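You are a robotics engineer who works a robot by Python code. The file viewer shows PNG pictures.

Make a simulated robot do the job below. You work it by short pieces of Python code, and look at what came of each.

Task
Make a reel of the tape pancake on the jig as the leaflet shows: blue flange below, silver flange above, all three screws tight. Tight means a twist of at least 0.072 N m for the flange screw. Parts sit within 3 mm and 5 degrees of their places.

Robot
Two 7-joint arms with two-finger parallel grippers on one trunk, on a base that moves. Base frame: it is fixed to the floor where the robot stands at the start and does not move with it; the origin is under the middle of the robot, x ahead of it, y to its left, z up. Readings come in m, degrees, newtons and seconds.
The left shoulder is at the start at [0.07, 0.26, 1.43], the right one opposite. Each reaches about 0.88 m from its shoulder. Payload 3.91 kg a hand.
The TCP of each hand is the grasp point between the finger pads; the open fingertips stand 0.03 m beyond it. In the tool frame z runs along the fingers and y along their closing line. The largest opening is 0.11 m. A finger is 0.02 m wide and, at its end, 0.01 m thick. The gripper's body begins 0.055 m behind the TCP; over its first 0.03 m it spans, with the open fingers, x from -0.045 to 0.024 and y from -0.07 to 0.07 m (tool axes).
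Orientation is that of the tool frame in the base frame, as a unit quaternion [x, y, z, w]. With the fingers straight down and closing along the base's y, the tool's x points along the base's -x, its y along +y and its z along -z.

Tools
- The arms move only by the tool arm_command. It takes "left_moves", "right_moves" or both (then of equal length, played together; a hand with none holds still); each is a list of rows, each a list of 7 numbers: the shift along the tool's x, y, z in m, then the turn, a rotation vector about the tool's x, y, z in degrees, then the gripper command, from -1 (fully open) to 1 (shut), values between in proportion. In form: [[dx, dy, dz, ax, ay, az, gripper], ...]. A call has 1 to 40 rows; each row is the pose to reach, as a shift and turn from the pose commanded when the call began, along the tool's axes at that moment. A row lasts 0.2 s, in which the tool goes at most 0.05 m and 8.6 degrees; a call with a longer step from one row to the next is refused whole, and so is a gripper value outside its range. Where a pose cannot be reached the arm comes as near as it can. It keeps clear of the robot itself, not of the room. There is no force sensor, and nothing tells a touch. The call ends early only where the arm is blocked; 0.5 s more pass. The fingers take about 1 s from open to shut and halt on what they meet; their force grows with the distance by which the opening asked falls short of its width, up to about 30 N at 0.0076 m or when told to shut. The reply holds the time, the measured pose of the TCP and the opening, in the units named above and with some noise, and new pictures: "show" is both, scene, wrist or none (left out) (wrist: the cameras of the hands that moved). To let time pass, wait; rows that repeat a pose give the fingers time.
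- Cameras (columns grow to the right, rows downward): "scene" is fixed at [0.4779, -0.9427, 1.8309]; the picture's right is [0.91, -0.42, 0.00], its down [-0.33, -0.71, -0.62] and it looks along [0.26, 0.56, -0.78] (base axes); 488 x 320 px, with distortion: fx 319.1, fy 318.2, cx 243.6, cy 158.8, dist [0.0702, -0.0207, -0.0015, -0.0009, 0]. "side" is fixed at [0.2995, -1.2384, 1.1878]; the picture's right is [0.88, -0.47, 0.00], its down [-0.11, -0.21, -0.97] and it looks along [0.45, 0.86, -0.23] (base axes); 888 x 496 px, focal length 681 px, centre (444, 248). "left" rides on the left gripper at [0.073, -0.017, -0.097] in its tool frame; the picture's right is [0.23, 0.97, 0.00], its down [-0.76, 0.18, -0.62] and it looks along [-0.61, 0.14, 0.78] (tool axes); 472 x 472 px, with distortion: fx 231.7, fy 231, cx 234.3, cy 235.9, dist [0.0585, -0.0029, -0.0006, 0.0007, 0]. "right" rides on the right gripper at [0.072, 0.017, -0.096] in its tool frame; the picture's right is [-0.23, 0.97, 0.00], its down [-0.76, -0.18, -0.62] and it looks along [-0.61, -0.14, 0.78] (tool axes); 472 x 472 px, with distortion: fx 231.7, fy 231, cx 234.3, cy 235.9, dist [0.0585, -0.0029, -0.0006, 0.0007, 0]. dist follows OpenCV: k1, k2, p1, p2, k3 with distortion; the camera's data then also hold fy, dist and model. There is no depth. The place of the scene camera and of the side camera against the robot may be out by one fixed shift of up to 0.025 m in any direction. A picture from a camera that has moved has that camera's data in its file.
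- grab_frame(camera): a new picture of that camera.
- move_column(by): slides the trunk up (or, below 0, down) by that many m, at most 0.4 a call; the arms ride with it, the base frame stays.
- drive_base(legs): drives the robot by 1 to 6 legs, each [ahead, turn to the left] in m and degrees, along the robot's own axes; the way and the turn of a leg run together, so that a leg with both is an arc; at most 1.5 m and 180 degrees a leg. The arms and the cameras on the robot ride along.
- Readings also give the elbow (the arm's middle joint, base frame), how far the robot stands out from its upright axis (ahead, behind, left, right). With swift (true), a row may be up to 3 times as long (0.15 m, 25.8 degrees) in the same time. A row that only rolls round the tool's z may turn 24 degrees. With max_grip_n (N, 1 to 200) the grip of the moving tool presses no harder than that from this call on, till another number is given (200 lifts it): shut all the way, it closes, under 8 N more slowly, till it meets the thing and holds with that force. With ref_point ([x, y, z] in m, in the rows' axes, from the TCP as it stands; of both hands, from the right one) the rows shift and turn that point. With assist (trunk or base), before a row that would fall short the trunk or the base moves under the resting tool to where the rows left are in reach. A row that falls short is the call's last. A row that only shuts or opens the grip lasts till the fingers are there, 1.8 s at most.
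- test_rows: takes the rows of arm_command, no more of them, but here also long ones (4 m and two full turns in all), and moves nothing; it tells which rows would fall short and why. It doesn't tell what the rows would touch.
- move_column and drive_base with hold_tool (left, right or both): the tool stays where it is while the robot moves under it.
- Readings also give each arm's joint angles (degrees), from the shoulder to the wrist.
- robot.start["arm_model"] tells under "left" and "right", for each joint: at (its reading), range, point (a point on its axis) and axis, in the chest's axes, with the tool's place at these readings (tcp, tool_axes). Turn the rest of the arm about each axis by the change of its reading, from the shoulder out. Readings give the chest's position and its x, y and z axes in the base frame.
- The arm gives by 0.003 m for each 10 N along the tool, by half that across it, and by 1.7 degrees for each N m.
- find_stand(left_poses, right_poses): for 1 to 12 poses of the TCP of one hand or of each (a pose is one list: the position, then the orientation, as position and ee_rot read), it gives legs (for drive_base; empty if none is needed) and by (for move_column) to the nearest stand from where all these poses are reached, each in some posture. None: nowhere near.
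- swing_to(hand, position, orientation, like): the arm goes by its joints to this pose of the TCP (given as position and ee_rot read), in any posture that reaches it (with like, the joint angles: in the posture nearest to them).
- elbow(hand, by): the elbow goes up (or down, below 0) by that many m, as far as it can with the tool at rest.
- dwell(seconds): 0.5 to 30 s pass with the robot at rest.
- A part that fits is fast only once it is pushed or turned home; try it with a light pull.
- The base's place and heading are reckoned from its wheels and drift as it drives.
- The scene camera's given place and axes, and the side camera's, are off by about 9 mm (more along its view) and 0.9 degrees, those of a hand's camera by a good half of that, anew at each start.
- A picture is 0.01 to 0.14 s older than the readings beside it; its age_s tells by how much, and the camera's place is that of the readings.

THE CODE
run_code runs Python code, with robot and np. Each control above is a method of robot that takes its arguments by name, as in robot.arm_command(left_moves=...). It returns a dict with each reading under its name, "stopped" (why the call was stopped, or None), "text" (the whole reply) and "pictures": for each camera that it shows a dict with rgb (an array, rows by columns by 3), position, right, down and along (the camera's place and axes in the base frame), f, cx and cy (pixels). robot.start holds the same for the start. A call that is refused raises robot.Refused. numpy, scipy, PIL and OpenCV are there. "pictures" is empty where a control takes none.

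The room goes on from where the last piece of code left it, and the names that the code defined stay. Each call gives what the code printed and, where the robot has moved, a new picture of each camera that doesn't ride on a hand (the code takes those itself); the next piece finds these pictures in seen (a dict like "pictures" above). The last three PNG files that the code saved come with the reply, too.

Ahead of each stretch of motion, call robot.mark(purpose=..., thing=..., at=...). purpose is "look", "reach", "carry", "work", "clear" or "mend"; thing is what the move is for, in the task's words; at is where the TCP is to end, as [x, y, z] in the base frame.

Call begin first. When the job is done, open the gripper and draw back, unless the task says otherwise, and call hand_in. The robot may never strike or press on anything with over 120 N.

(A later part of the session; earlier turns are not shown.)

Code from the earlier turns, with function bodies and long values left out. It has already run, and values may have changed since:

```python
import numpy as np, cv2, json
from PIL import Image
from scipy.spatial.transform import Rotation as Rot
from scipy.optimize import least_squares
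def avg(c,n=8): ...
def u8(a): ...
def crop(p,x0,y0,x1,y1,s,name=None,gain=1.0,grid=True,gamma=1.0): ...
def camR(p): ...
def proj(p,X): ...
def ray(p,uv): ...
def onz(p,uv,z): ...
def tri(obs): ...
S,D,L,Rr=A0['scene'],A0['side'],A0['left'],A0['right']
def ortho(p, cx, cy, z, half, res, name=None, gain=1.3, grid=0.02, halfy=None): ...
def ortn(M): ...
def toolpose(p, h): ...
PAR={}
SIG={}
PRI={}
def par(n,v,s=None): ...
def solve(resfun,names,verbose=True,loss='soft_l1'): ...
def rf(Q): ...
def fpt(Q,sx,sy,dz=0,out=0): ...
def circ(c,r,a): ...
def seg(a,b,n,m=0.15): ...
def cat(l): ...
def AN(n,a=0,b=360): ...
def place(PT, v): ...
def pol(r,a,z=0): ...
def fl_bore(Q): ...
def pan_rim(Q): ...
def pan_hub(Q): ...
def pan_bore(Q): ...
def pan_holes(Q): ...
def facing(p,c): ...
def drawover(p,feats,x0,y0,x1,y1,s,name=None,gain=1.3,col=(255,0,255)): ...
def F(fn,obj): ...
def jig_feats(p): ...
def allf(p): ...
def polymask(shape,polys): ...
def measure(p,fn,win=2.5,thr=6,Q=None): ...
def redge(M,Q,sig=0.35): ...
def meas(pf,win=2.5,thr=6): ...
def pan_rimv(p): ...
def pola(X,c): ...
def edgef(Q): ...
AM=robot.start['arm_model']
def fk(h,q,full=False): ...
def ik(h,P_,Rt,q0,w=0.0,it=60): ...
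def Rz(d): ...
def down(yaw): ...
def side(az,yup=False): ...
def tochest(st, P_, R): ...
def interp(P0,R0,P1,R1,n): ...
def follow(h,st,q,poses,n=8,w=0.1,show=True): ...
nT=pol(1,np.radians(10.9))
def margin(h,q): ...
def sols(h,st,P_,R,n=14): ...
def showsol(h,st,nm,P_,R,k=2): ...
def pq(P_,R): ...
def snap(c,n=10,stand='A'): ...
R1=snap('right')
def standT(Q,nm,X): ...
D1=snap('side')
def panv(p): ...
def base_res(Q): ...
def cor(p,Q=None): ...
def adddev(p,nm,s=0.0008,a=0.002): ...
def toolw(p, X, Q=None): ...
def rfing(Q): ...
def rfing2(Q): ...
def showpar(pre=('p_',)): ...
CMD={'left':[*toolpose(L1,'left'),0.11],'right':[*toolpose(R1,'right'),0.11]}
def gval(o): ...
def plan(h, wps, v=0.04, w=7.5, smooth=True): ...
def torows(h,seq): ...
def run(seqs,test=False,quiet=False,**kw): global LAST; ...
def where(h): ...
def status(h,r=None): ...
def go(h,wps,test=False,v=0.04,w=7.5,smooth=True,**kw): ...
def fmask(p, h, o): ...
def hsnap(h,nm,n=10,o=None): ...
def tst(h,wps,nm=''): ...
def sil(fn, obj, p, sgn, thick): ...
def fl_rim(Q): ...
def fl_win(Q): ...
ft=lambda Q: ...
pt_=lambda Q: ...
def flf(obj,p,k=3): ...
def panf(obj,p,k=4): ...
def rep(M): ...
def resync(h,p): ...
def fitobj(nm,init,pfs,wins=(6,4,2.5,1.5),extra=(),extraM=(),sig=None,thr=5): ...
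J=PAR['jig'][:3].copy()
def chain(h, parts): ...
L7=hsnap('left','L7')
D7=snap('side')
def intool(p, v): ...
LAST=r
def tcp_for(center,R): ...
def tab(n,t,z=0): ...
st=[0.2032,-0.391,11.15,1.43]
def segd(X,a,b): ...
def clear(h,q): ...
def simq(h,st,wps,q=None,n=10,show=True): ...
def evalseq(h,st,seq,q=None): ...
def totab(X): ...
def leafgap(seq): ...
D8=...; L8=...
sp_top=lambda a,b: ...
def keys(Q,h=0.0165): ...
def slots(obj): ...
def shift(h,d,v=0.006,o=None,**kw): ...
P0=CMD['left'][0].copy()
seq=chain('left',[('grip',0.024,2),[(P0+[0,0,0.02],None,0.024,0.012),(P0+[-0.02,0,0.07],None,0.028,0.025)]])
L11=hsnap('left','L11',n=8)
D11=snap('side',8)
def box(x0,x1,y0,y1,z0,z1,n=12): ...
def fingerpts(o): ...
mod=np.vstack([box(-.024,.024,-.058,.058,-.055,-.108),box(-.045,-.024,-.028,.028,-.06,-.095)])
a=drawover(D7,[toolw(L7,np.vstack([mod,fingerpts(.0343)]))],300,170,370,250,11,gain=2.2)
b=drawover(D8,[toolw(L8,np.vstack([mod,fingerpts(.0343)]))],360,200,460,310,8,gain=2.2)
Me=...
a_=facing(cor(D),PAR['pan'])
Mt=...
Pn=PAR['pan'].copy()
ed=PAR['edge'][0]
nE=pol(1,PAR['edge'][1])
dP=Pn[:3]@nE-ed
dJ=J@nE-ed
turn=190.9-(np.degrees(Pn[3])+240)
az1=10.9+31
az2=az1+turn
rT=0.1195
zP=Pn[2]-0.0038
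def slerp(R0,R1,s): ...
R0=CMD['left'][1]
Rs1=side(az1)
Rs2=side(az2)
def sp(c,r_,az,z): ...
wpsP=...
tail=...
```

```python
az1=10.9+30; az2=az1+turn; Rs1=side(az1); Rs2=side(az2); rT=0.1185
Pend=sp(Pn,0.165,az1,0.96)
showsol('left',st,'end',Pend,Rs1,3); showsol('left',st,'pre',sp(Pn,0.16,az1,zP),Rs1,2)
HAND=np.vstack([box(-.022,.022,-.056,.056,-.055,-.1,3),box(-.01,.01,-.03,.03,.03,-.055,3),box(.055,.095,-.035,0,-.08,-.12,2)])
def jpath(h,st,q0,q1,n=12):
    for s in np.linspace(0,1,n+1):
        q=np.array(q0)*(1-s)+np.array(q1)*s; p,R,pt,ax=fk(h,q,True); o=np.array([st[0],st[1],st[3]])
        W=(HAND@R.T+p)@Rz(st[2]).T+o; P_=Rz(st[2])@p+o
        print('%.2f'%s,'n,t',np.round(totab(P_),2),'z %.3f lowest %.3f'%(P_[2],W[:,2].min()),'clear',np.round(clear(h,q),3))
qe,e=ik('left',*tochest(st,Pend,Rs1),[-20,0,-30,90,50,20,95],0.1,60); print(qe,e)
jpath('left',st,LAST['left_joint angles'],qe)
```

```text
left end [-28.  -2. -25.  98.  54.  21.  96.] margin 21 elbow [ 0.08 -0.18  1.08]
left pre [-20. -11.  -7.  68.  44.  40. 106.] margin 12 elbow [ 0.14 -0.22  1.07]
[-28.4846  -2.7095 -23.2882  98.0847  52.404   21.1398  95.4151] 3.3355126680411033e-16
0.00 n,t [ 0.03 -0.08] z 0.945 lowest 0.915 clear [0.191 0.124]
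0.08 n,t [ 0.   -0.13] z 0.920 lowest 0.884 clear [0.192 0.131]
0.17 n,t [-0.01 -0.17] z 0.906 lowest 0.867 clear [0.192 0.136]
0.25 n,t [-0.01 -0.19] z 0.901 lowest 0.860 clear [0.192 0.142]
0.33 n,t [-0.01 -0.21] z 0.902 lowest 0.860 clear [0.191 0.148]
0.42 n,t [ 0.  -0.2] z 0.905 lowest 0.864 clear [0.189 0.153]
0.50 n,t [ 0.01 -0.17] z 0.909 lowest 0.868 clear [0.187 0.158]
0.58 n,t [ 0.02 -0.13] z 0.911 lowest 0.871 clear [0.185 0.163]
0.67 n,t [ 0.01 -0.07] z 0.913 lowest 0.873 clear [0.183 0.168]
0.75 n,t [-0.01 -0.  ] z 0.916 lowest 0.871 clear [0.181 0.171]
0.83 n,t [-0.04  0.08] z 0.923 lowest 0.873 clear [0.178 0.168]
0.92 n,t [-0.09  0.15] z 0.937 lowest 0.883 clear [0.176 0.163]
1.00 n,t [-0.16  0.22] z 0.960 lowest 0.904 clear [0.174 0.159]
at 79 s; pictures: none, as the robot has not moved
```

```python
from scipy.optimize import minimize
def wfk(h,st,q):
    p,R=fk(h,q); return Rz(st[2])@p+[st[0],st[1],st[3]],Rz(st[2])@R
def shaped(h,st,q0,q1,zmin=0.91,n=16,pts_=None,nlim=-0.17,extra=None):
    q0=np.array(q0,float);q1=np.array(q1,float); rg=np.array(AM[h]['range']); pts_=HAND if pts_ is None else pts_
    def path(d,n): 
        s=np.linspace(0,1,n+1)[:,None]; return q0*(1-s)+q1*s+s*(1-s)*(d[:7]+d[7:]*(1-2*s))
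    def res(d):
        Q=path(d,n); F_=[wfk(h,st,q) for q in Q]; Ps=np.array([f[0] for f in F_]); r=[np.diff(Ps,axis=0).ravel()*12,np.diff(Q,axis=0).ravel()*0.025]
        pen=[]
        for (p,R),q in zip(F_,Q):
            W=pts_@R.T+p; nn=(W-J)@nT
            pen+=[np.max(np.minimum(zmin-W[:,2],(nn-nlim)*1.0).clip(0))*60,(6-margin(h,q)).clip(0).sum()*0.1,max(0,0.085-min(clear(h,q)))*40]
            if extra: pen.append(extra(p,R,q))
        return np.concatenate(r+[pen])
    s=least_squares(res,np.zeros(14),x_scale=20,max_nfev=25); return lambda n:path(s.x,n)
def jrows(h,st,pf,o1,v=0.04,w=7.5):
    Q=pf(200); F_=[wfk(h,st,q) for q in Q]
    # bend onto the commanded start
    dP=CMD[h][0]-F_[0][0]; dR=Rot.from_matrix(CMD[h][1]@F_[0][1].T).as_rotvec()
    F_=[(p+dP*(1-s),Rot.from_rotvec(dR*(1-s)).as_matrix()@R) for (p,R),s in zip(F_,np.linspace(0,1,201))]
    c=np.r_[0,np.cumsum([max(np.linalg.norm(b[0]-a[0])/v,np.degrees(np.linalg.norm(Rot.from_matrix(b[1]@a[1].T).as_rotvec()))/w) for a,b in zip(F_[:-1],F_[1:])])]
    n=int(np.ceil(c[-1]*1.04)); idx=[int(np.argmin(abs(c-x))) for x in np.linspace(0,c[-1],n+1)[1:]]
    return [(F_[i][0],F_[i][1],CMD[h][2]+(o1-CMD[h][2])*i/200) for i in idx]
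Pend=sp(Pn,0.18,az1,0.90)
qe,e=ik('left',*tochest(st,Pend,Rs1),[-20,0,-30,90,50,20,95],0.1,60); print(qe)
pf=shaped('left',st,LAST['left_joint angles'],qe)
wp=[(p,R,o) for p,R,o in jrows('left',st,pf,0.022)]
e=evalseq('left',st,wp); print(len(wp),e[:3])
for (p,R,o),q in zip(wp,e[3]):
    W=HAND@R.T+p; print(np.round(totab(p),2),'z %.3f low %.3f'%(p[2],W[:,2].min()),np.round(q))
tail=[(sp(Pn,0.165,az1,zP),Rs1),(sp(Pn,rT,az1,zP),Rs1),(sp(Pn,rT,az1,0.89),Rs1),(sp(J,rT,az2,0.89),Rs2),(sp(J,rT,az2,0.862),Rs2),(sp(J,rT+0.055,az2,0.862),Rs2)]
r=tst('left',wp+tail)
```

```text
[-26.4373  -8.1718 -15.8597  82.6967  48.1656  31.9657 102.2219]
26 (np.float64(0.004495092304249189), np.float64(0.0), array([0.1701, 0.1274]))
[ 0.03 -0.08] z 0.946 low 0.912 [ 47.  -9. -42.  47. -82. -60. 151.]
[ 0.03 -0.08] z 0.947 low 0.911 [ 45.  -6. -40.  53. -79. -56. 149.]
[ 0.04 -0.08] z 0.949 low 0.910 [ 42.  -3. -37.  58. -76. -52. 148.]
[ 0.04 -0.07] z 0.950 low 0.909 [ 38.   0. -34.  63. -73. -48. 146.]
[ 0.04 -0.06] z 0.951 low 0.908 [ 34.   3. -31.  68. -69. -43. 143.]
[ 0.04 -0.05] z 0.951 low 0.908 [ 30.   6. -29.  73. -65. -38. 140.]
[ 0.04 -0.04] z 0.953 low 0.910 [ 25.   8. -26.  78. -61. -33. 136.]
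[ 0.03 -0.03] z 0.955 low 0.912 [ 19.  10. -23.  82. -57. -27. 132.]
[ 0.02 -0.02] z 0.959 low 0.917 [ 14.  11. -20.  85. -53. -21. 128.]
[ 0.01 -0.01] z 0.964 low 0.923 [  9.  12. -18.  88. -49. -15. 124.]
[-0.01  0.01] z 0.969 low 0.927 [  4.  12. -15.  90. -45.  -8. 120.]
[-0.02  0.02] z 0.975 low 0.926 [ -1.  12. -13.  92. -42.  -2. 116.]
[-0.04  0.03] z 0.981 low 0.926 [ -6.  11. -11.  94. -39.   5. 112.]
[-0.05  0.05] z 0.986 low 0.925 [-11.  10.  -9.  95. -36.  11. 108.]
[-0.06  0.06] z 0.989 low 0.922 [-15.   9.  -7.  96. -32.  17. 104.]
[-0.08  0.08] z 0.991 low 0.918 [-18.   7.  -5.  96. -29.  22. 100.]
[-0.09  0.1 ] z 0.991 low 0.914 [-22.   5.  -3.  96. -25.  27.  96.]
[-0.1   0.12] z 0.988 low 0.909 [-24.   2.  -1.  96. -22.  31.  93.]
[-0.11  0.13] z 0.983 low 0.903 [-26.  -1.   0.  95. -19.  34.  90.]
[-0.12  0.15] z 0.977 low 0.896 [-28.  -3.   2.  94. -15.  36.  87.]
[-0.13  0.17] z 0.968 low 0.889 [-29.  -7.   4.  93. -12.  38.  85.]
[-0.13  0.18] z 0.958 low 0.881 [-29. -10.   6.  92.  -8.  39.  84.]
[-0.14  0.19] z 0.946 low 0.873 [-29. -13.   8.  91.  -5.  40.  82.]
[-0.15  0.2 ] z 0.931 low 0.863 [-29. -17.  10.  89.  -1.  40.  81.]
[-0.16  0.21] z 0.917 low 0.854 [-29. -21.  12.  88.   2.  39.  80.]
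[-0.17  0.21] z 0.900 low 0.844 [-28. -23.  13.  87.   9.  38.  82.]
 every row is in reach
at 79 s; pictures: scene, side
```

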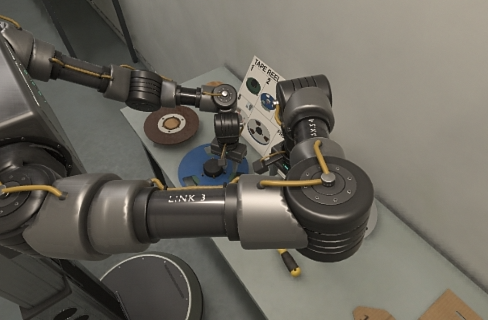

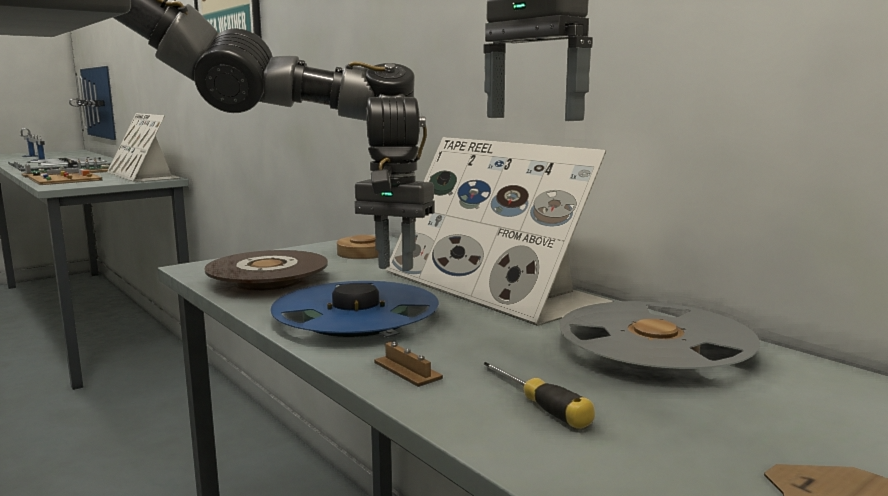

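```python
sv=list(CMD['left']); CMD['left']=list(wp[-1])
seq=wp+plan('left',[(sp(Pn,0.165,az1,zP+0.012),Rs1,0.022,0.02),(sp(Pn,0.16,az1,zP),Rs1,0.022,0.012)])
CMD['left']=sv
robot.mark(purpose='reach',thing='tape pancake',at=[float(x) for x in sp(Pn,rT,az1,zP)])
r=run({'left':seq})
L12=hsnap('left','L12',n=8); D12=snap('side',8); SIG['d_L12']=np.array([.001]*3+[.0012]*3)
drawover(L12,panf('pan',L12,2)+flf('b11',L12,1)+[sp_top(0,360)],0,0,472,340,3,'a.png');crop(D12,60,200,340,360,5,'b.png',gain=1.6);
```

```text
left t 86.5 at [ 0.4804 -0.0585  0.8542] read [ 0.4797 -0.0585  0.8558] off cmd mm [-1.3 -0.3  1.6] deg [ 0.05 -0.19 -0.11] open 0.0224 q [-18.9, -8.4, -14.1, 66.6, 52.3, 36.6, 111.6] chest z 1.4302
at 87 s; pictures: scene, side, a.png, b.png
```

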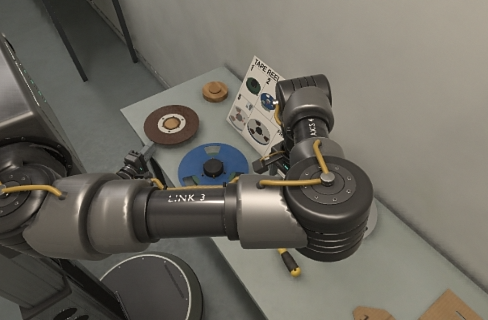

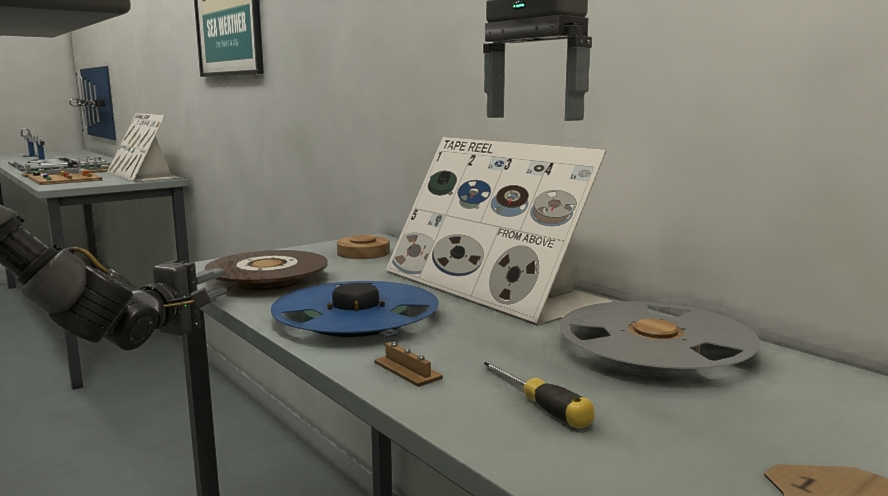

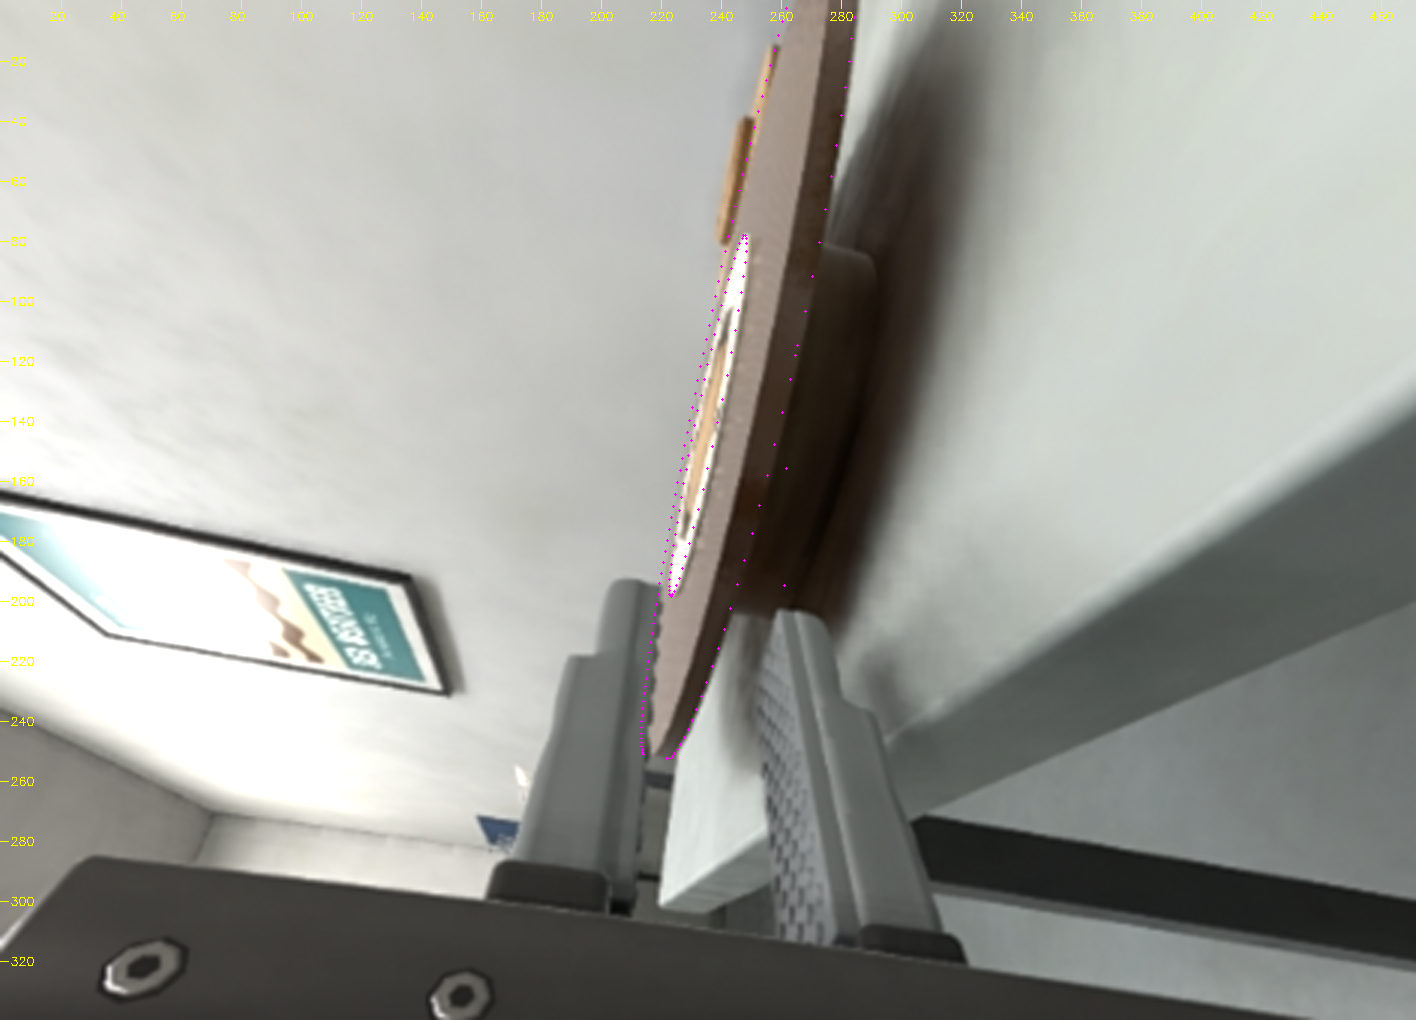

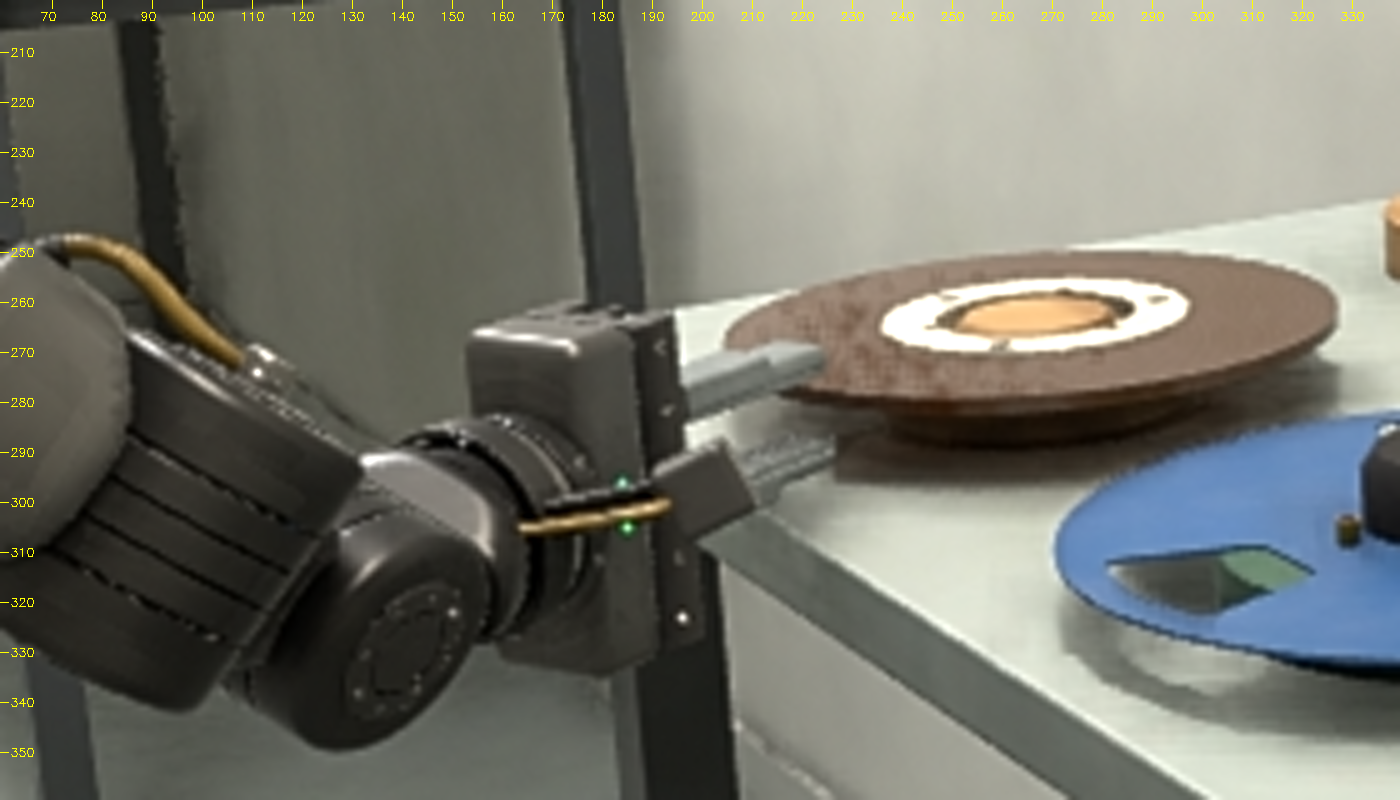

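```python
a_=facing(L12,Pn)
near_top=lambda obj,a:(lambda Q:place(circ([0,0,0],Q['pand'][0],AN(40,a-50,a+50)-Q[obj][3]),Q[obj]))
def edgef2(Q):
    d,a=Q['edge']; n=pol(1,a); t=np.array([-n[1],n[0],0]); z=np.array([0,0,Q['tz'][0]])
    return seg(d*n+0.15*t+z,d*n-0.4*t+z,120,0)
for w in (3,2,1.5):
    Mb=meas([(L12,panf('pan',L12,2)+[near_top('pan',a_),edgef2])],w); solve(lambda Q:redge(Mb,Q,0.6),['d_L12'],verbose=False,loss='cauchy')
rep(Mb); print(PAR['d_L12']); T=toolw(L12,[0,0,0.]); print(T,CMD['left'][0])
CMD['left'][0]=T
tgt=sp(Pn,rT,az1,zP)
W=box(-.022,.022,-.055,.055,-.056,-.1,2)@Rs1.T+tgt; print('body to edge',PAR['edge'][0]-(W@nE).max())
seq=chain('left',[[(tgt,None,0.02,0.011)]])
r=run({'left':seq})
L13=hsnap('left','L13',n=6); SIG['d_L13']=np.array([.001]*3+[.0012]*3); a_=facing(L13,Pn)
for w in (3,2,1.5):
    Mb=meas([(L13,panf('pan',L13,2)+[near_top('pan',a_),edgef2])],w); solve(lambda Q:redge(Mb,Q,0.6),['d_L13'],verbose=False,loss='cauchy')
rep(Mb); T=toolw(L13,[0,0,0.]); print(T,tgt, intool(L13,Pn)[0])
drawover(L13,panf('pan',L13,2),150,0,400,340,3,'a.png');
```

```text
L12 57 0.17 0.33; L12 48 -0.05 0.11; L12 52 -0.03 0.13; 
[ 0.0007  0.001   0.0004 -0.0001 -0.0004  0.0007]
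[ 0.481  -0.0575  0.8546] [ 0.4817 -0.0582  0.8525]
body to edge 0.0049166524170328185
left t 88.1 at [ 0.5137 -0.0329  0.8511] read [ 0.5144 -0.0328  0.8494] off cmd mm [ 0.7 -1.9 -1.5] deg [ 0.03 -0.01 -0.03] open 0.02 q [-14.1, -7.2, -11.9, 63.6, 49.9, 34.6, 111.4] chest z 1.4302
L13 54 0.34 0.47; L13 39 0.16 0.32; L13 8 0.08 0.21; 
[ 0.5127 -0.0326  0.8505] [ 0.513  -0.031   0.8525] [-0.001  -0.0055  0.1198]
at 88 s; pictures: scene, side, a.png
```

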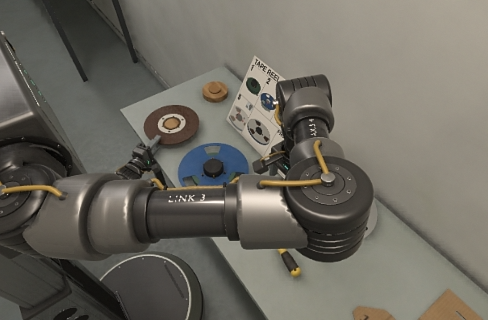

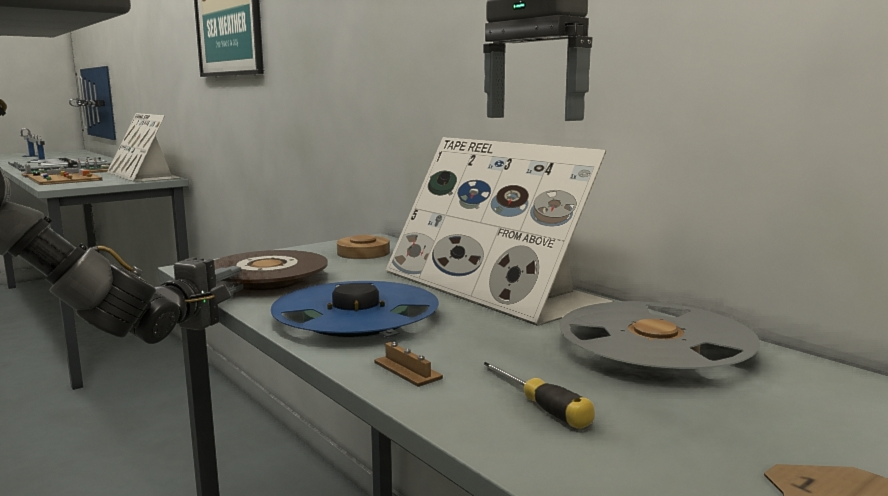

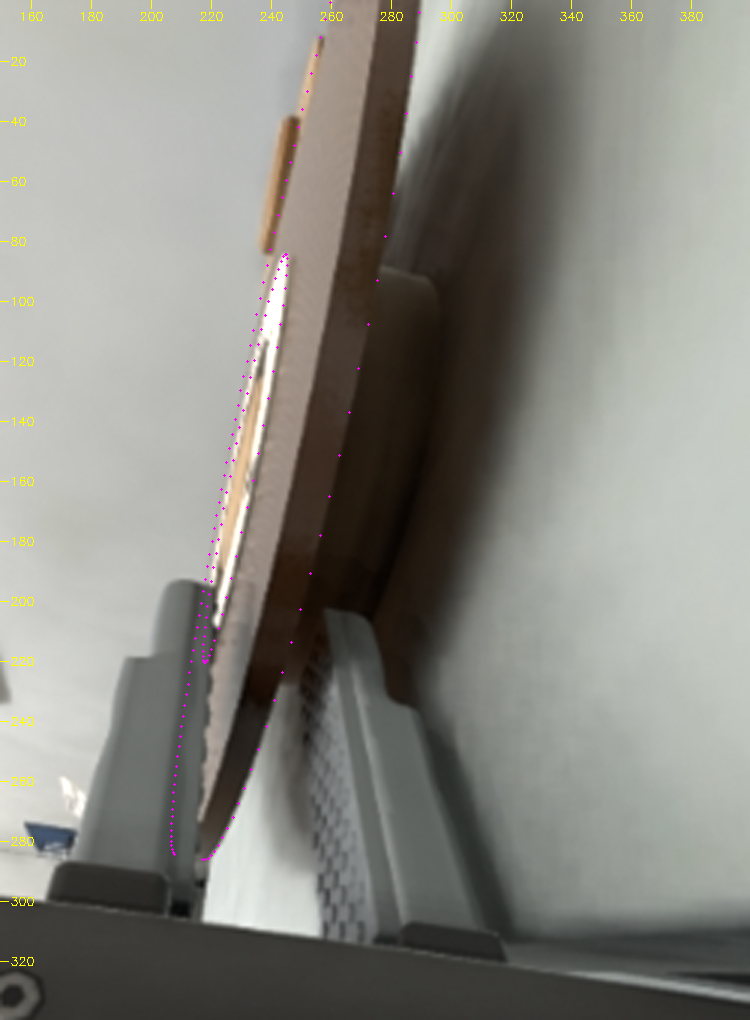

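```python
P0=CMD['left'][0]+np.array([0.0006,0.0015,0.002])
seq=[(P0,Rs1,0.014),(P0,Rs1,0.0),(P0,Rs1,0.0),(P0,Rs1,0.0)]
r=run({'left':seq})
if not r['stopped'] and 0.004<r['left_opening']<0.011:
    robot.mark(purpose='carry',thing='tape pancake',at=[float(x) for x in sp(J,rT,az2,0.863)])
    r=shift('left',[0,0,0.016],v=0.005)
    L14=hsnap('left','L14',n=5); D14=snap('side',5); S14=snap('scene',5); SIG['d_L14']=np.array([.001]*3+[.0012]*3)
    crop(L14,150,0,400,340,3,'a.png',gain=1.3);crop(D14,160,220,360,330,7,'b.png',gain=1.6)
```

```text
left t 89.1 at [ 0.5122 -0.031   0.8523] read [ 0.5144 -0.0315  0.8534] off cmd mm [-1.4 -1.5 -2.2] deg [0.02 0.1  0.11] open 0.006 q [-14.4, -6.9, -12.1, 64.5, 49.9, 34.0, 111.1] chest z 1.4302
left t 91.4 at [ 0.513  -0.0311  0.8684] read [ 0.5127 -0.0307  0.8694] off cmd mm [-0.7 -1.6 -2.2] deg [ 0.09  0.24 -0.03] open 0.006 q [-16.2, -5.1, -15.6, 70.1, 51.5, 29.8, 109.6] chest z 1.4315
at 91 s; pictures: scene, side, a.png, b.png
```

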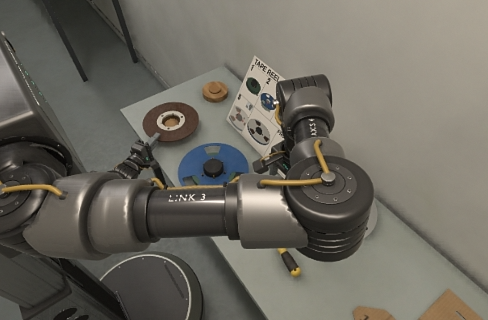

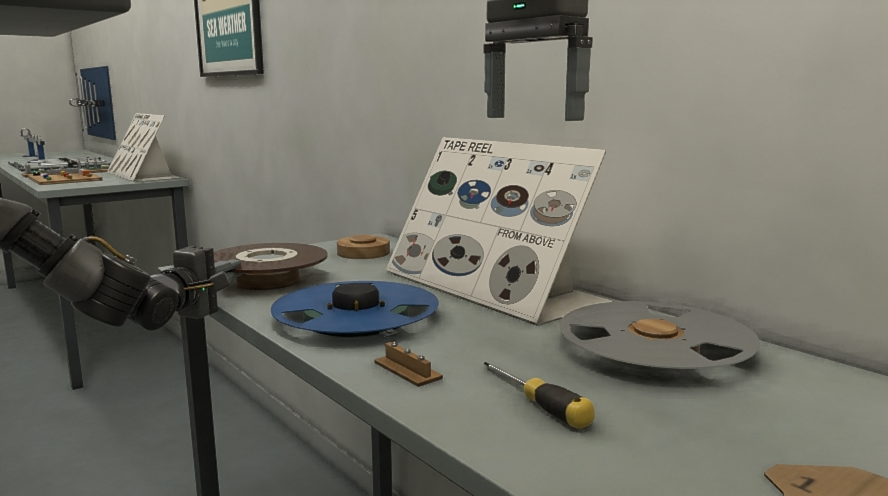

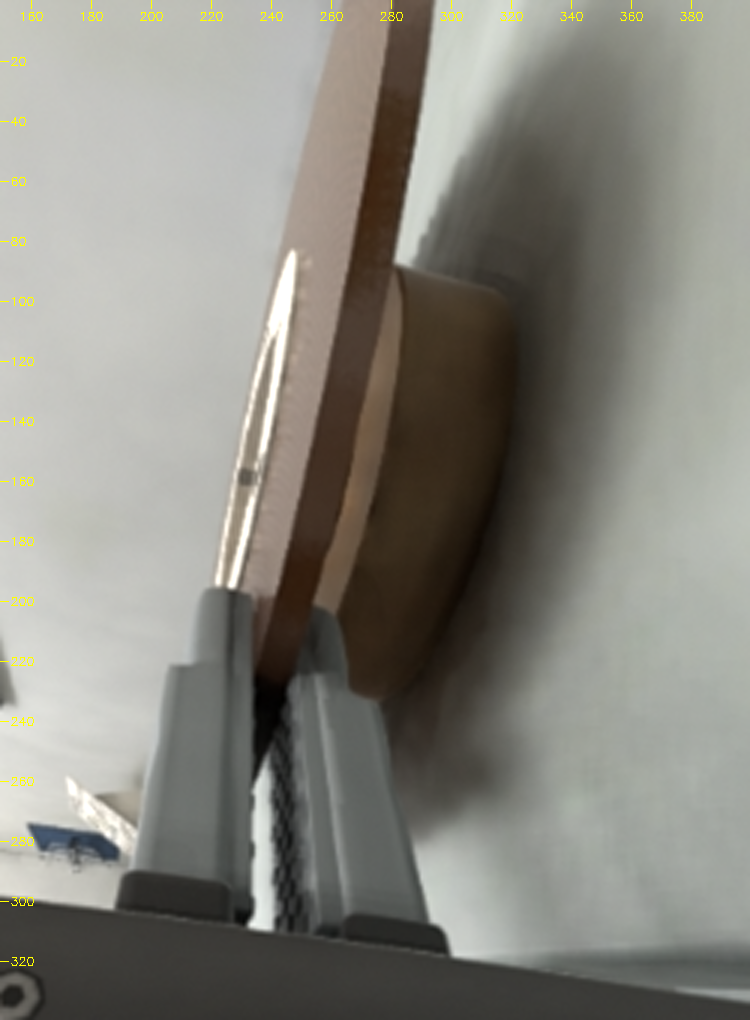

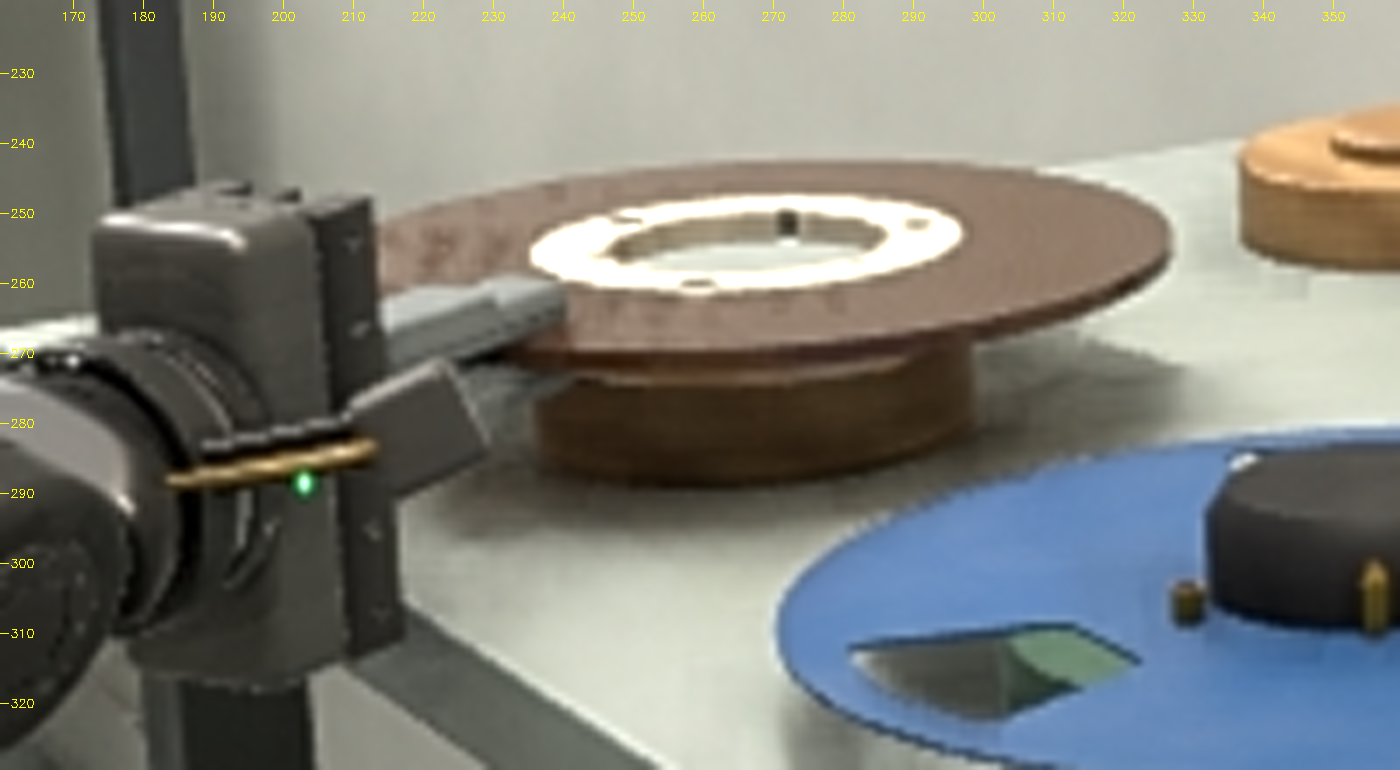

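```python
PAR['pand'][3]=PRI['pand'][3]=0.007
D14['mask']=polymask(D14['rgb'].shape,[[(150,230),(216,230),(216,258),(243,257),(244,278),(232,295),(150,330)]])
S14['mask']=polymask(S14['rgb'].shape,[[(120,150),(155,128),(164,136),(150,155),(150,180),(110,180)]])
a_=facing(L14,Pn)
M=fitobj('p14',np.r_[Pn[:2],Pn[2]+0.015,Pn[3],0,0.005],[(D14,panf('p14',D14,2)),(S14,panf('p14',S14,4)),(L14,panf('p14',L14,2)+[near_top('p14',a_)])],wins=(3,2,1.5),extra=('d_L14',))
cP,RP=intool(L14,PAR['p14']); print(cP,RP)
# the pancake's yaw: from the fit at rest, as it has not turned in the grip
Tl=toolw(L14,[0,0,0.]); print(Tl,CMD['left'][0]); CMD['left'][0]=Tl
goal=np.r_[J[:2],0.888]; Pg=goal-Rs2@cP
seq=plan('left',[(Tl+[0,0,0.018],None,None,0.012),(Pg,Rs2,None)],v=0.03,w=6)
e=evalseq('left',st,seq); print(e[:3],e[3][-1])
r=run({'left':seq})
L15=hsnap('left','L15',n=5); D15=snap('side',5); S15=snap('scene',5); SIG['d_L15']=np.array([.001]*3+[.0012]*3)
a=crop(L15,150,0,400,340,3,gain=1.3);b=crop(S15,160,120,270,222,10,gain=1.4);Image.fromarray(np.hstack([a,b])).save('a.png');crop(D15,220,230,460,350,6,'b.png',gain=1.5);
```

```text
p14 [0.6031 0.048  0.8722] [ 1.04 -0.3   0.34] [('d_L14', array([ 0.0006, -0.0007,  0.002 , -0.0002,  0.0009, -0.0002]))]
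side 85 0.01 0.12; side 54 -0.32 0.45; scene 107 0.10 0.13; scene 60 -0.12 0.12; scene 29 0.07 0.14; scene 30 0.19 0.21; L14 46 0.29 0.33; L14 22 -0.14 0.29; L14 16 -0.61 0.61; 
[-0.0018 -0.0022  0.1199] [[ 0.6403 -0.7681 -0.0046]
 [ 0.0009  0.0067 -1.    ]
 [ 0.7681  0.6403  0.005 ]]
[ 0.5135 -0.0318  0.8704] [ 0.5136 -0.0295  0.8705]
(np.float64(1.0487576423588413e-07), np.float64(18.110186292621012), array([0.1666, 0.1517])) [-13.8657  10.6718 -43.415   78.3538  27.3033  27.008  101.046 ]
left t 94.5 at [ 0.556  -0.2282  0.8853] read [ 0.5563 -0.2292  0.8867] off cmd mm [-0.3  0.6 -0.5] deg [0.52 0.21 0.02] open 0.006 q [-14.2, 10.5, -42.8, 78.9, 26.5, 26.6, 99.9] chest z 1.43
at 94 s; pictures: scene, side, a.png, b.png
```

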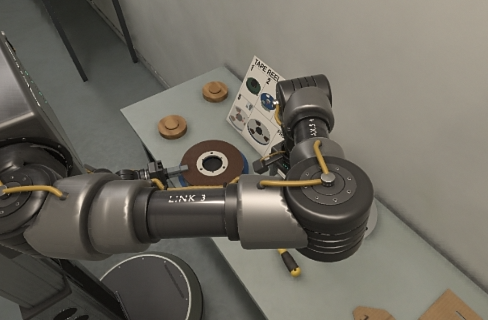

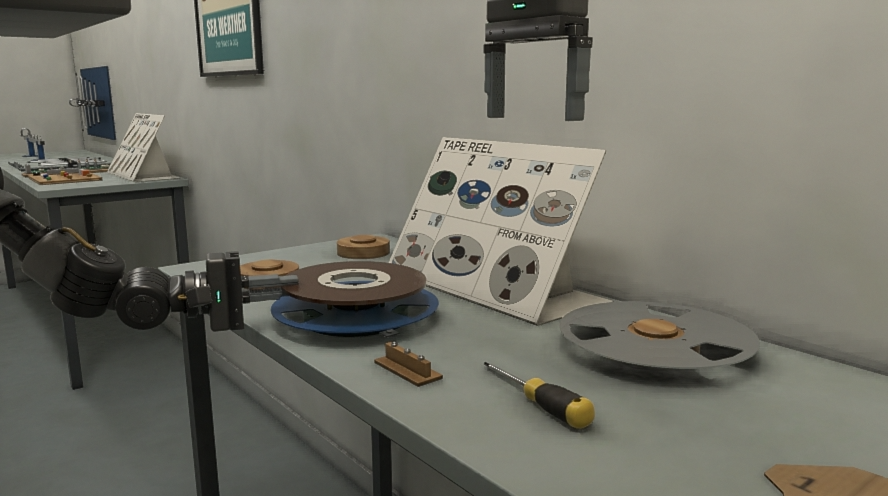

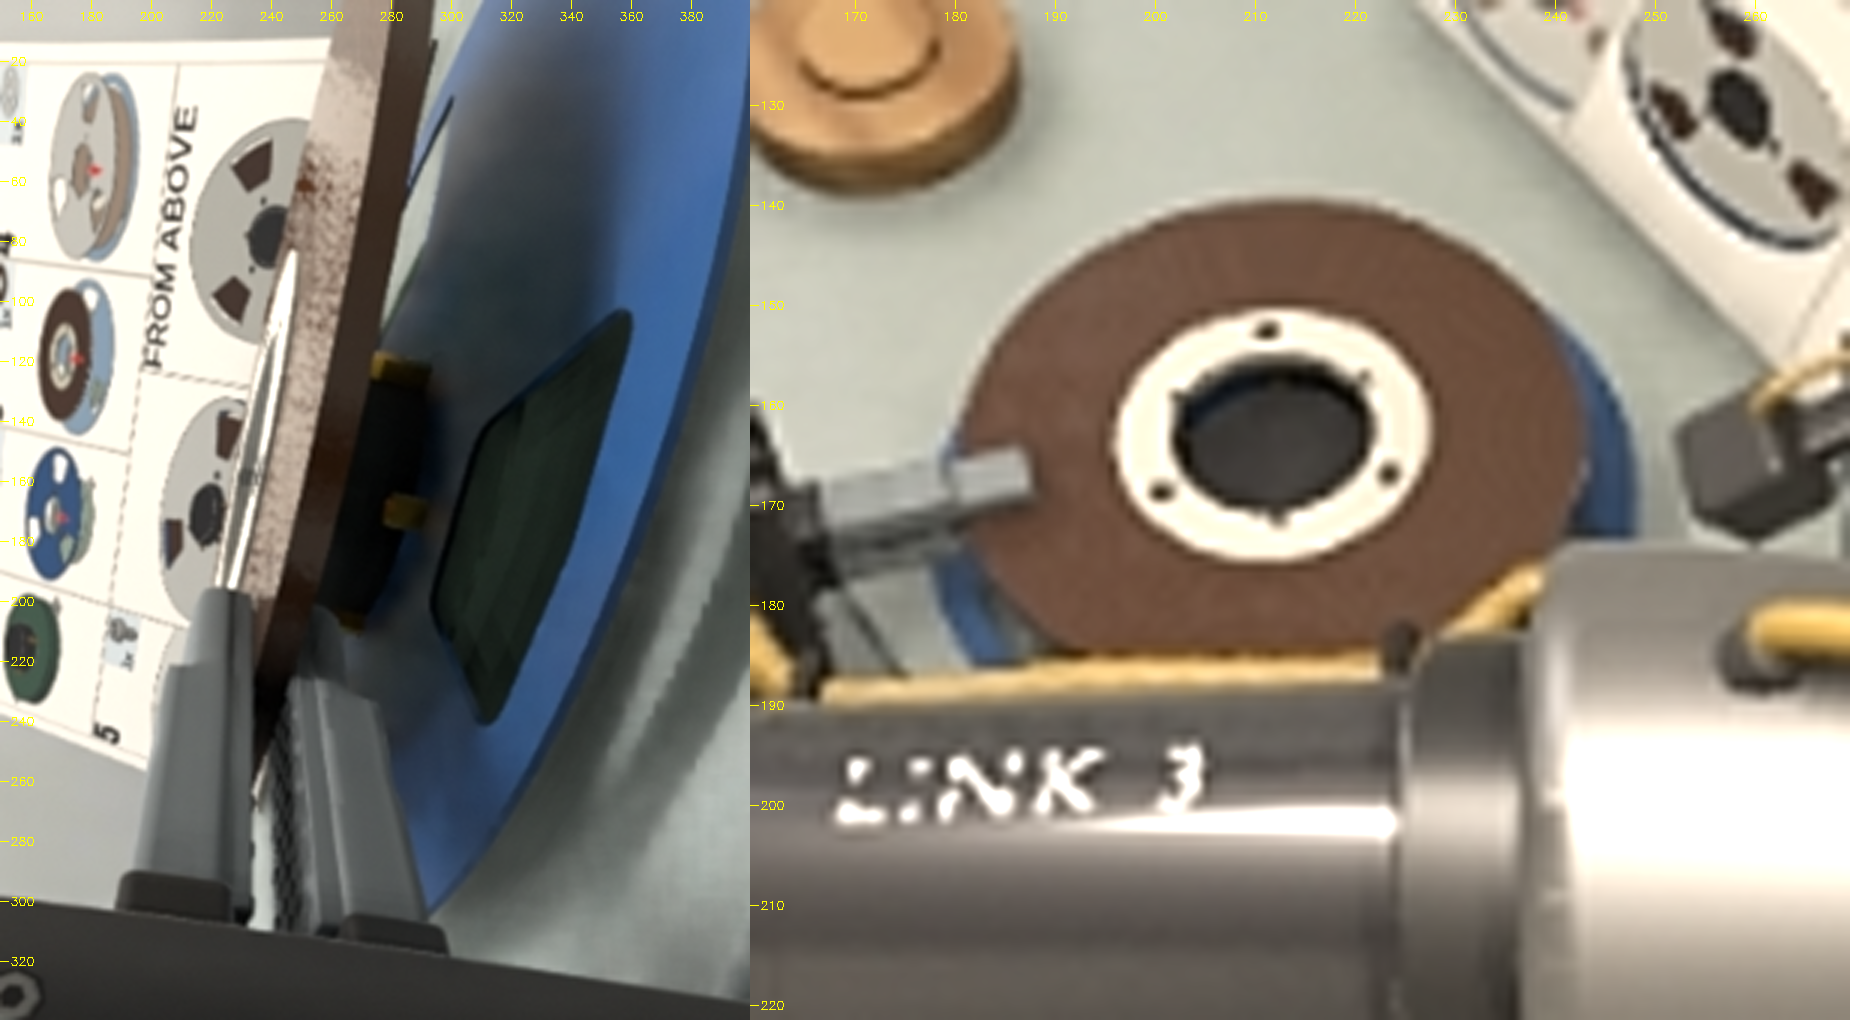

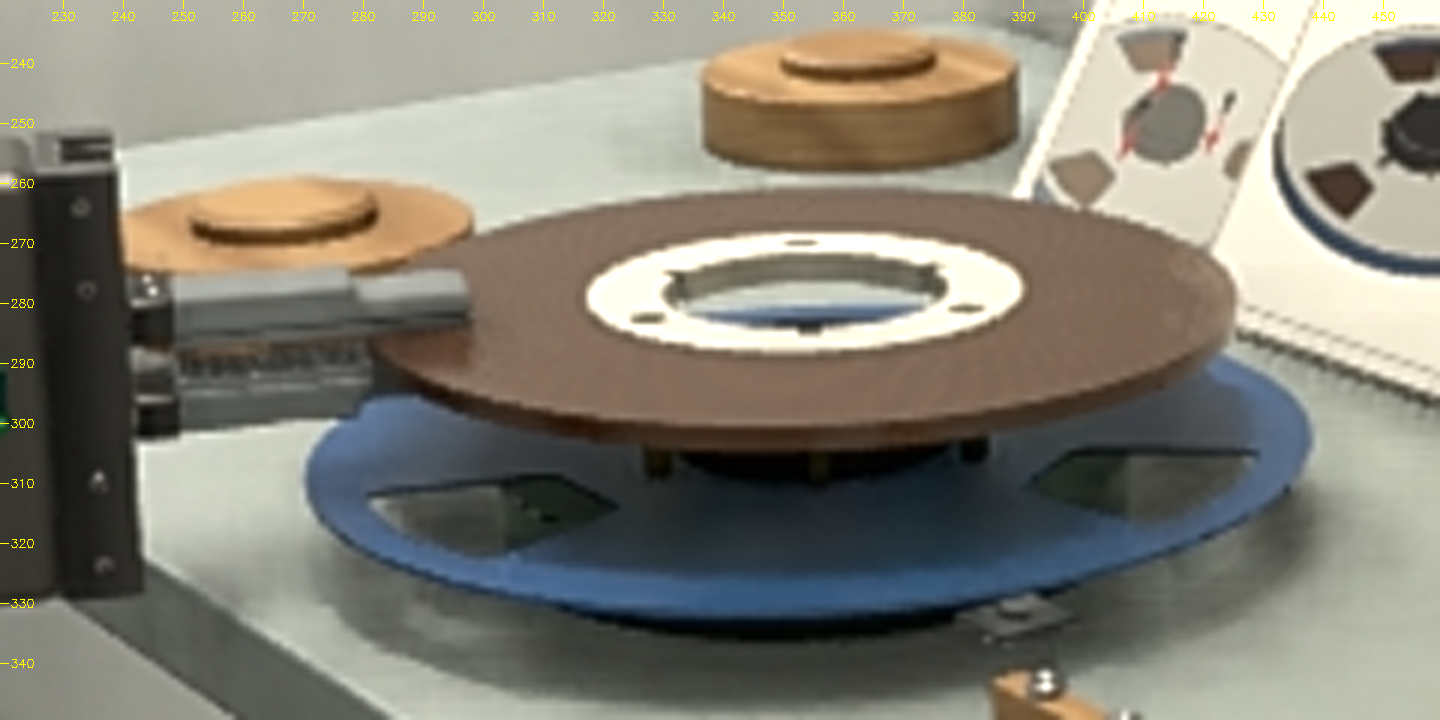

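```python
D15['mask']=polymask(D15['rgb'].shape,[[(200,240),(245,240),(245,272),(300,272),(301,302),(200,335)]])
S15['mask']=polymask(S15['rgb'].shape,[[(140,160),(189,162),(190,172),(180,178),(180,183),(222,180),(238,172),(300,170),(300,230),(140,230)]])
a_=facing(L15,J)
bl_near=lambda p,a0,a1:sil(lambda Q:circ([0,0,0],Q['fld'][0],AN(50,a0,a1)-Q['b11'][3]),'b11',p,1,ft)
def win_one(k):
    def f(Q):
        X,T=fl_win(Q); n=len(X)//3; return X[k*n:(k+1)*n],T[k*n:(k+1)*n]
    return f
M=fitobj('p15',np.r_[J[:2],0.888,np.radians(70.9),0,0.005],[(D15,panf('p15',D15,2)),(S15,panf('p15',S15,4)),(L15,panf('p15',L15,2)+[near_top('p15',a_),bl_near(L15,170,280),sil(win_one(1),'b11',L15,-1,ft)])],wins=(3,2,1.5),extra=('d_L15',))
print('pan - jig',(PAR['p15'][:3]-J)*1e3,'pan-blue',(PAR['p15'][:3]-PAR['b11'][:3])*1e3,intool(L15,PAR['p15'])[0])
M=fitobj('q15',PAR['p15'],[(D15,panf('q15',D15,2)),(S15,panf('q15',S15,4))],wins=(1.5,))
# the blue flange as these two cameras alone see it, for their bias
S11=S15
M=fitobj('bq',PAR['b11'],[(D15,[bl_near(D15,170,350)]),(S15,[bl_near(S15,-15,35),bl_near(S15,170,205)])],wins=(1.5,),sig=[.02,.02,.02,.001,.001,.001])
drawover(D15,panf('p15',D15,3)+[slots('p15')],310,255,400,300,14,'a.png',gain=1.0);
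```

```text
p15 [ 0.6731 -0.2471  0.887 ] [71.03  0.65  0.69] [('d_L15', array([-0.0006,  0.0009, -0.0003,  0.0004, -0.0001,  0.0002]))]
side 95 0.05 0.19; side 60 -0.01 0.39; scene 66 0.07 0.09; scene 60 -0.06 0.07; scene 30 0.22 0.22; scene 30 0.14 0.14; L15 42 0.15 0.44; L15 21 0.27 0.28; L15 13 -1.09 1.09; L15 23 -0.10 0.11; L15 24 0.03 0.19; 
pan - jig [-1.9403 -1.0677 44.3807] pan-blue [-1.7559 -1.6522 41.5528] [ 0.0009 -0.0026  0.1193]
q15 [ 0.673  -0.2474  0.8872] [71.09  0.72  0.76] []
side 95 0.08 0.25; side 60 -0.01 0.33; scene 66 0.05 0.09; scene 60 -0.06 0.08; scene 30 0.21 0.21; scene 30 0.15 0.15; 
bq [ 0.6748 -0.2455  0.8454] [70.89 -0.18 -0.02] []
side 48 0.11 0.55; scene 50 0.01 0.08;
at 94 s; pictures: a.png
```

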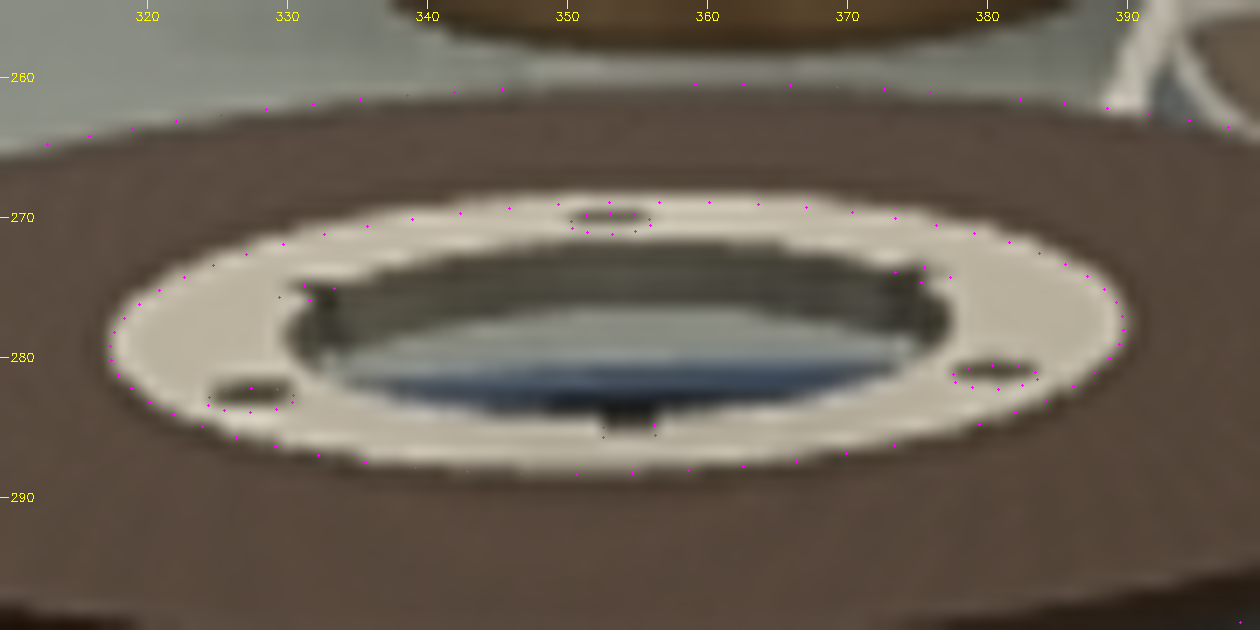

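```python
def about(h,c,rv,d):
    # new commanded pose: turn by rv (deg, base axes) about the point c, then shift by d
    Rm=Rot.from_rotvec(np.radians(rv)).as_matrix(); return c+Rm@(CMD[h][0]-c)+np.array(d),Rm@CMD[h][1]
CMD['left'][0]=toolw(L15,[0,0,0.])
c=PAR['p15'][:3].copy(); d=np.r_[(J[:2]+PAR['b11'][:2])/2-c[:2],0]
Pa,Ra=about('left',c,[-0.6,-0.5,-0.1],d+[0,0,-0.003])
W=box(-.022,.022,-.055,.055,-.056,-.1,2)@Ra.T+Pa; print('body to edge',PAR['edge'][0]-(W@nE).max(),Pa)
r=go('left',[(Pa,Ra,None),(Pa+[0,0,-0.010],None,None)],v=0.004)
L16=hsnap('left','L16',n=5); D16=snap('side',5); S16=snap('scene',5); SIG['d_L16']=np.array([.001]*3+[.0012]*3)
D16['mask']=polymask(D16['rgb'].shape,[[(200,240),(245,240),(245,280),(302,280),(303,311),(200,345)]]); S16['mask']=polymask(S16['rgb'].shape,[[(140,162),(191,164),(192,175),(180,181),(180,183),(222,180),(238,172),(300,170),(300,230),(140,230)]])
par('hubz',[0.0007],[0.001])
def hubF(fn,obj): return lambda Q:place((fn(Q)[0]+[0,0,Q['hubz'][0]],fn(Q)[1]),Q[obj])
def panf(obj,p,k=4): return [sil(pan_rim,obj,p,1,pt_),hubF(pan_hub,obj),hubF(pan_holes,obj),hubF(pan_bore,obj)][:k]
PAR['pand'][3]=PRI['pand'][3]=0.0064
a_=facing(L16,J)
M=fitobj('p16',np.r_[J[:2],0.8735,np.radians(70.9),0,0.0],[(D16,panf('p16',D16,2)),(S16,panf('p16',S16,3)),(L16,panf('p16',L16,2)+[near_top('p16',a_),bl_near(L16,170,280),sil(win_one(1),'b11',L16,-1,ft)])],wins=(3,2,1.5),extra=('d_L16','hubz'))
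print('pan - jig',(PAR['p16'][:3]-J)*1e3,intool(L16,PAR['p16'])[0],toolw(L16,[0,0,0.]))
crop(L16,150,0,400,340,3,'a.png',gain=1.8);
```

```text
body to edge 0.0055950417145844145 [ 0.5574 -0.2258  0.8807]
left t 96.2 at [ 0.5584 -0.2254  0.8713] read [ 0.5586 -0.227   0.8706] off cmd mm [1.  0.4 0.5] deg [0.08 0.09 0.07] open 0.006 q [-13.1, 9.0, -41.6, 73.6, 25.9, 30.8, 102.0] chest z 1.43
p16 [ 0.675  -0.2456  0.874 ] [71.27 -0.45 -0.08] [('d_L16', array([-0.0006, -0.0001, -0.0007,  0.0004, -0.0008,  0.0002])), ('hubz', array([0.0014]))]
side 92 -0.09 0.13; side 60 -0.11 0.12; scene 61 -0.04 0.10; scene 60 -0.03 0.09; scene 30 0.17 0.17; L16 38 0.19 0.35; L16 41 0.07 0.30; L16 16 -0.09 0.10; L16 22 -0.12 0.31; L16 22 0.18 0.23; 
pan - jig [-0.0173  0.4951 31.3935] [ 0.0012 -0.0023  0.119 ] [ 0.5577 -0.2255  0.8705]
at 96 s; pictures: scene, side, a.png
```

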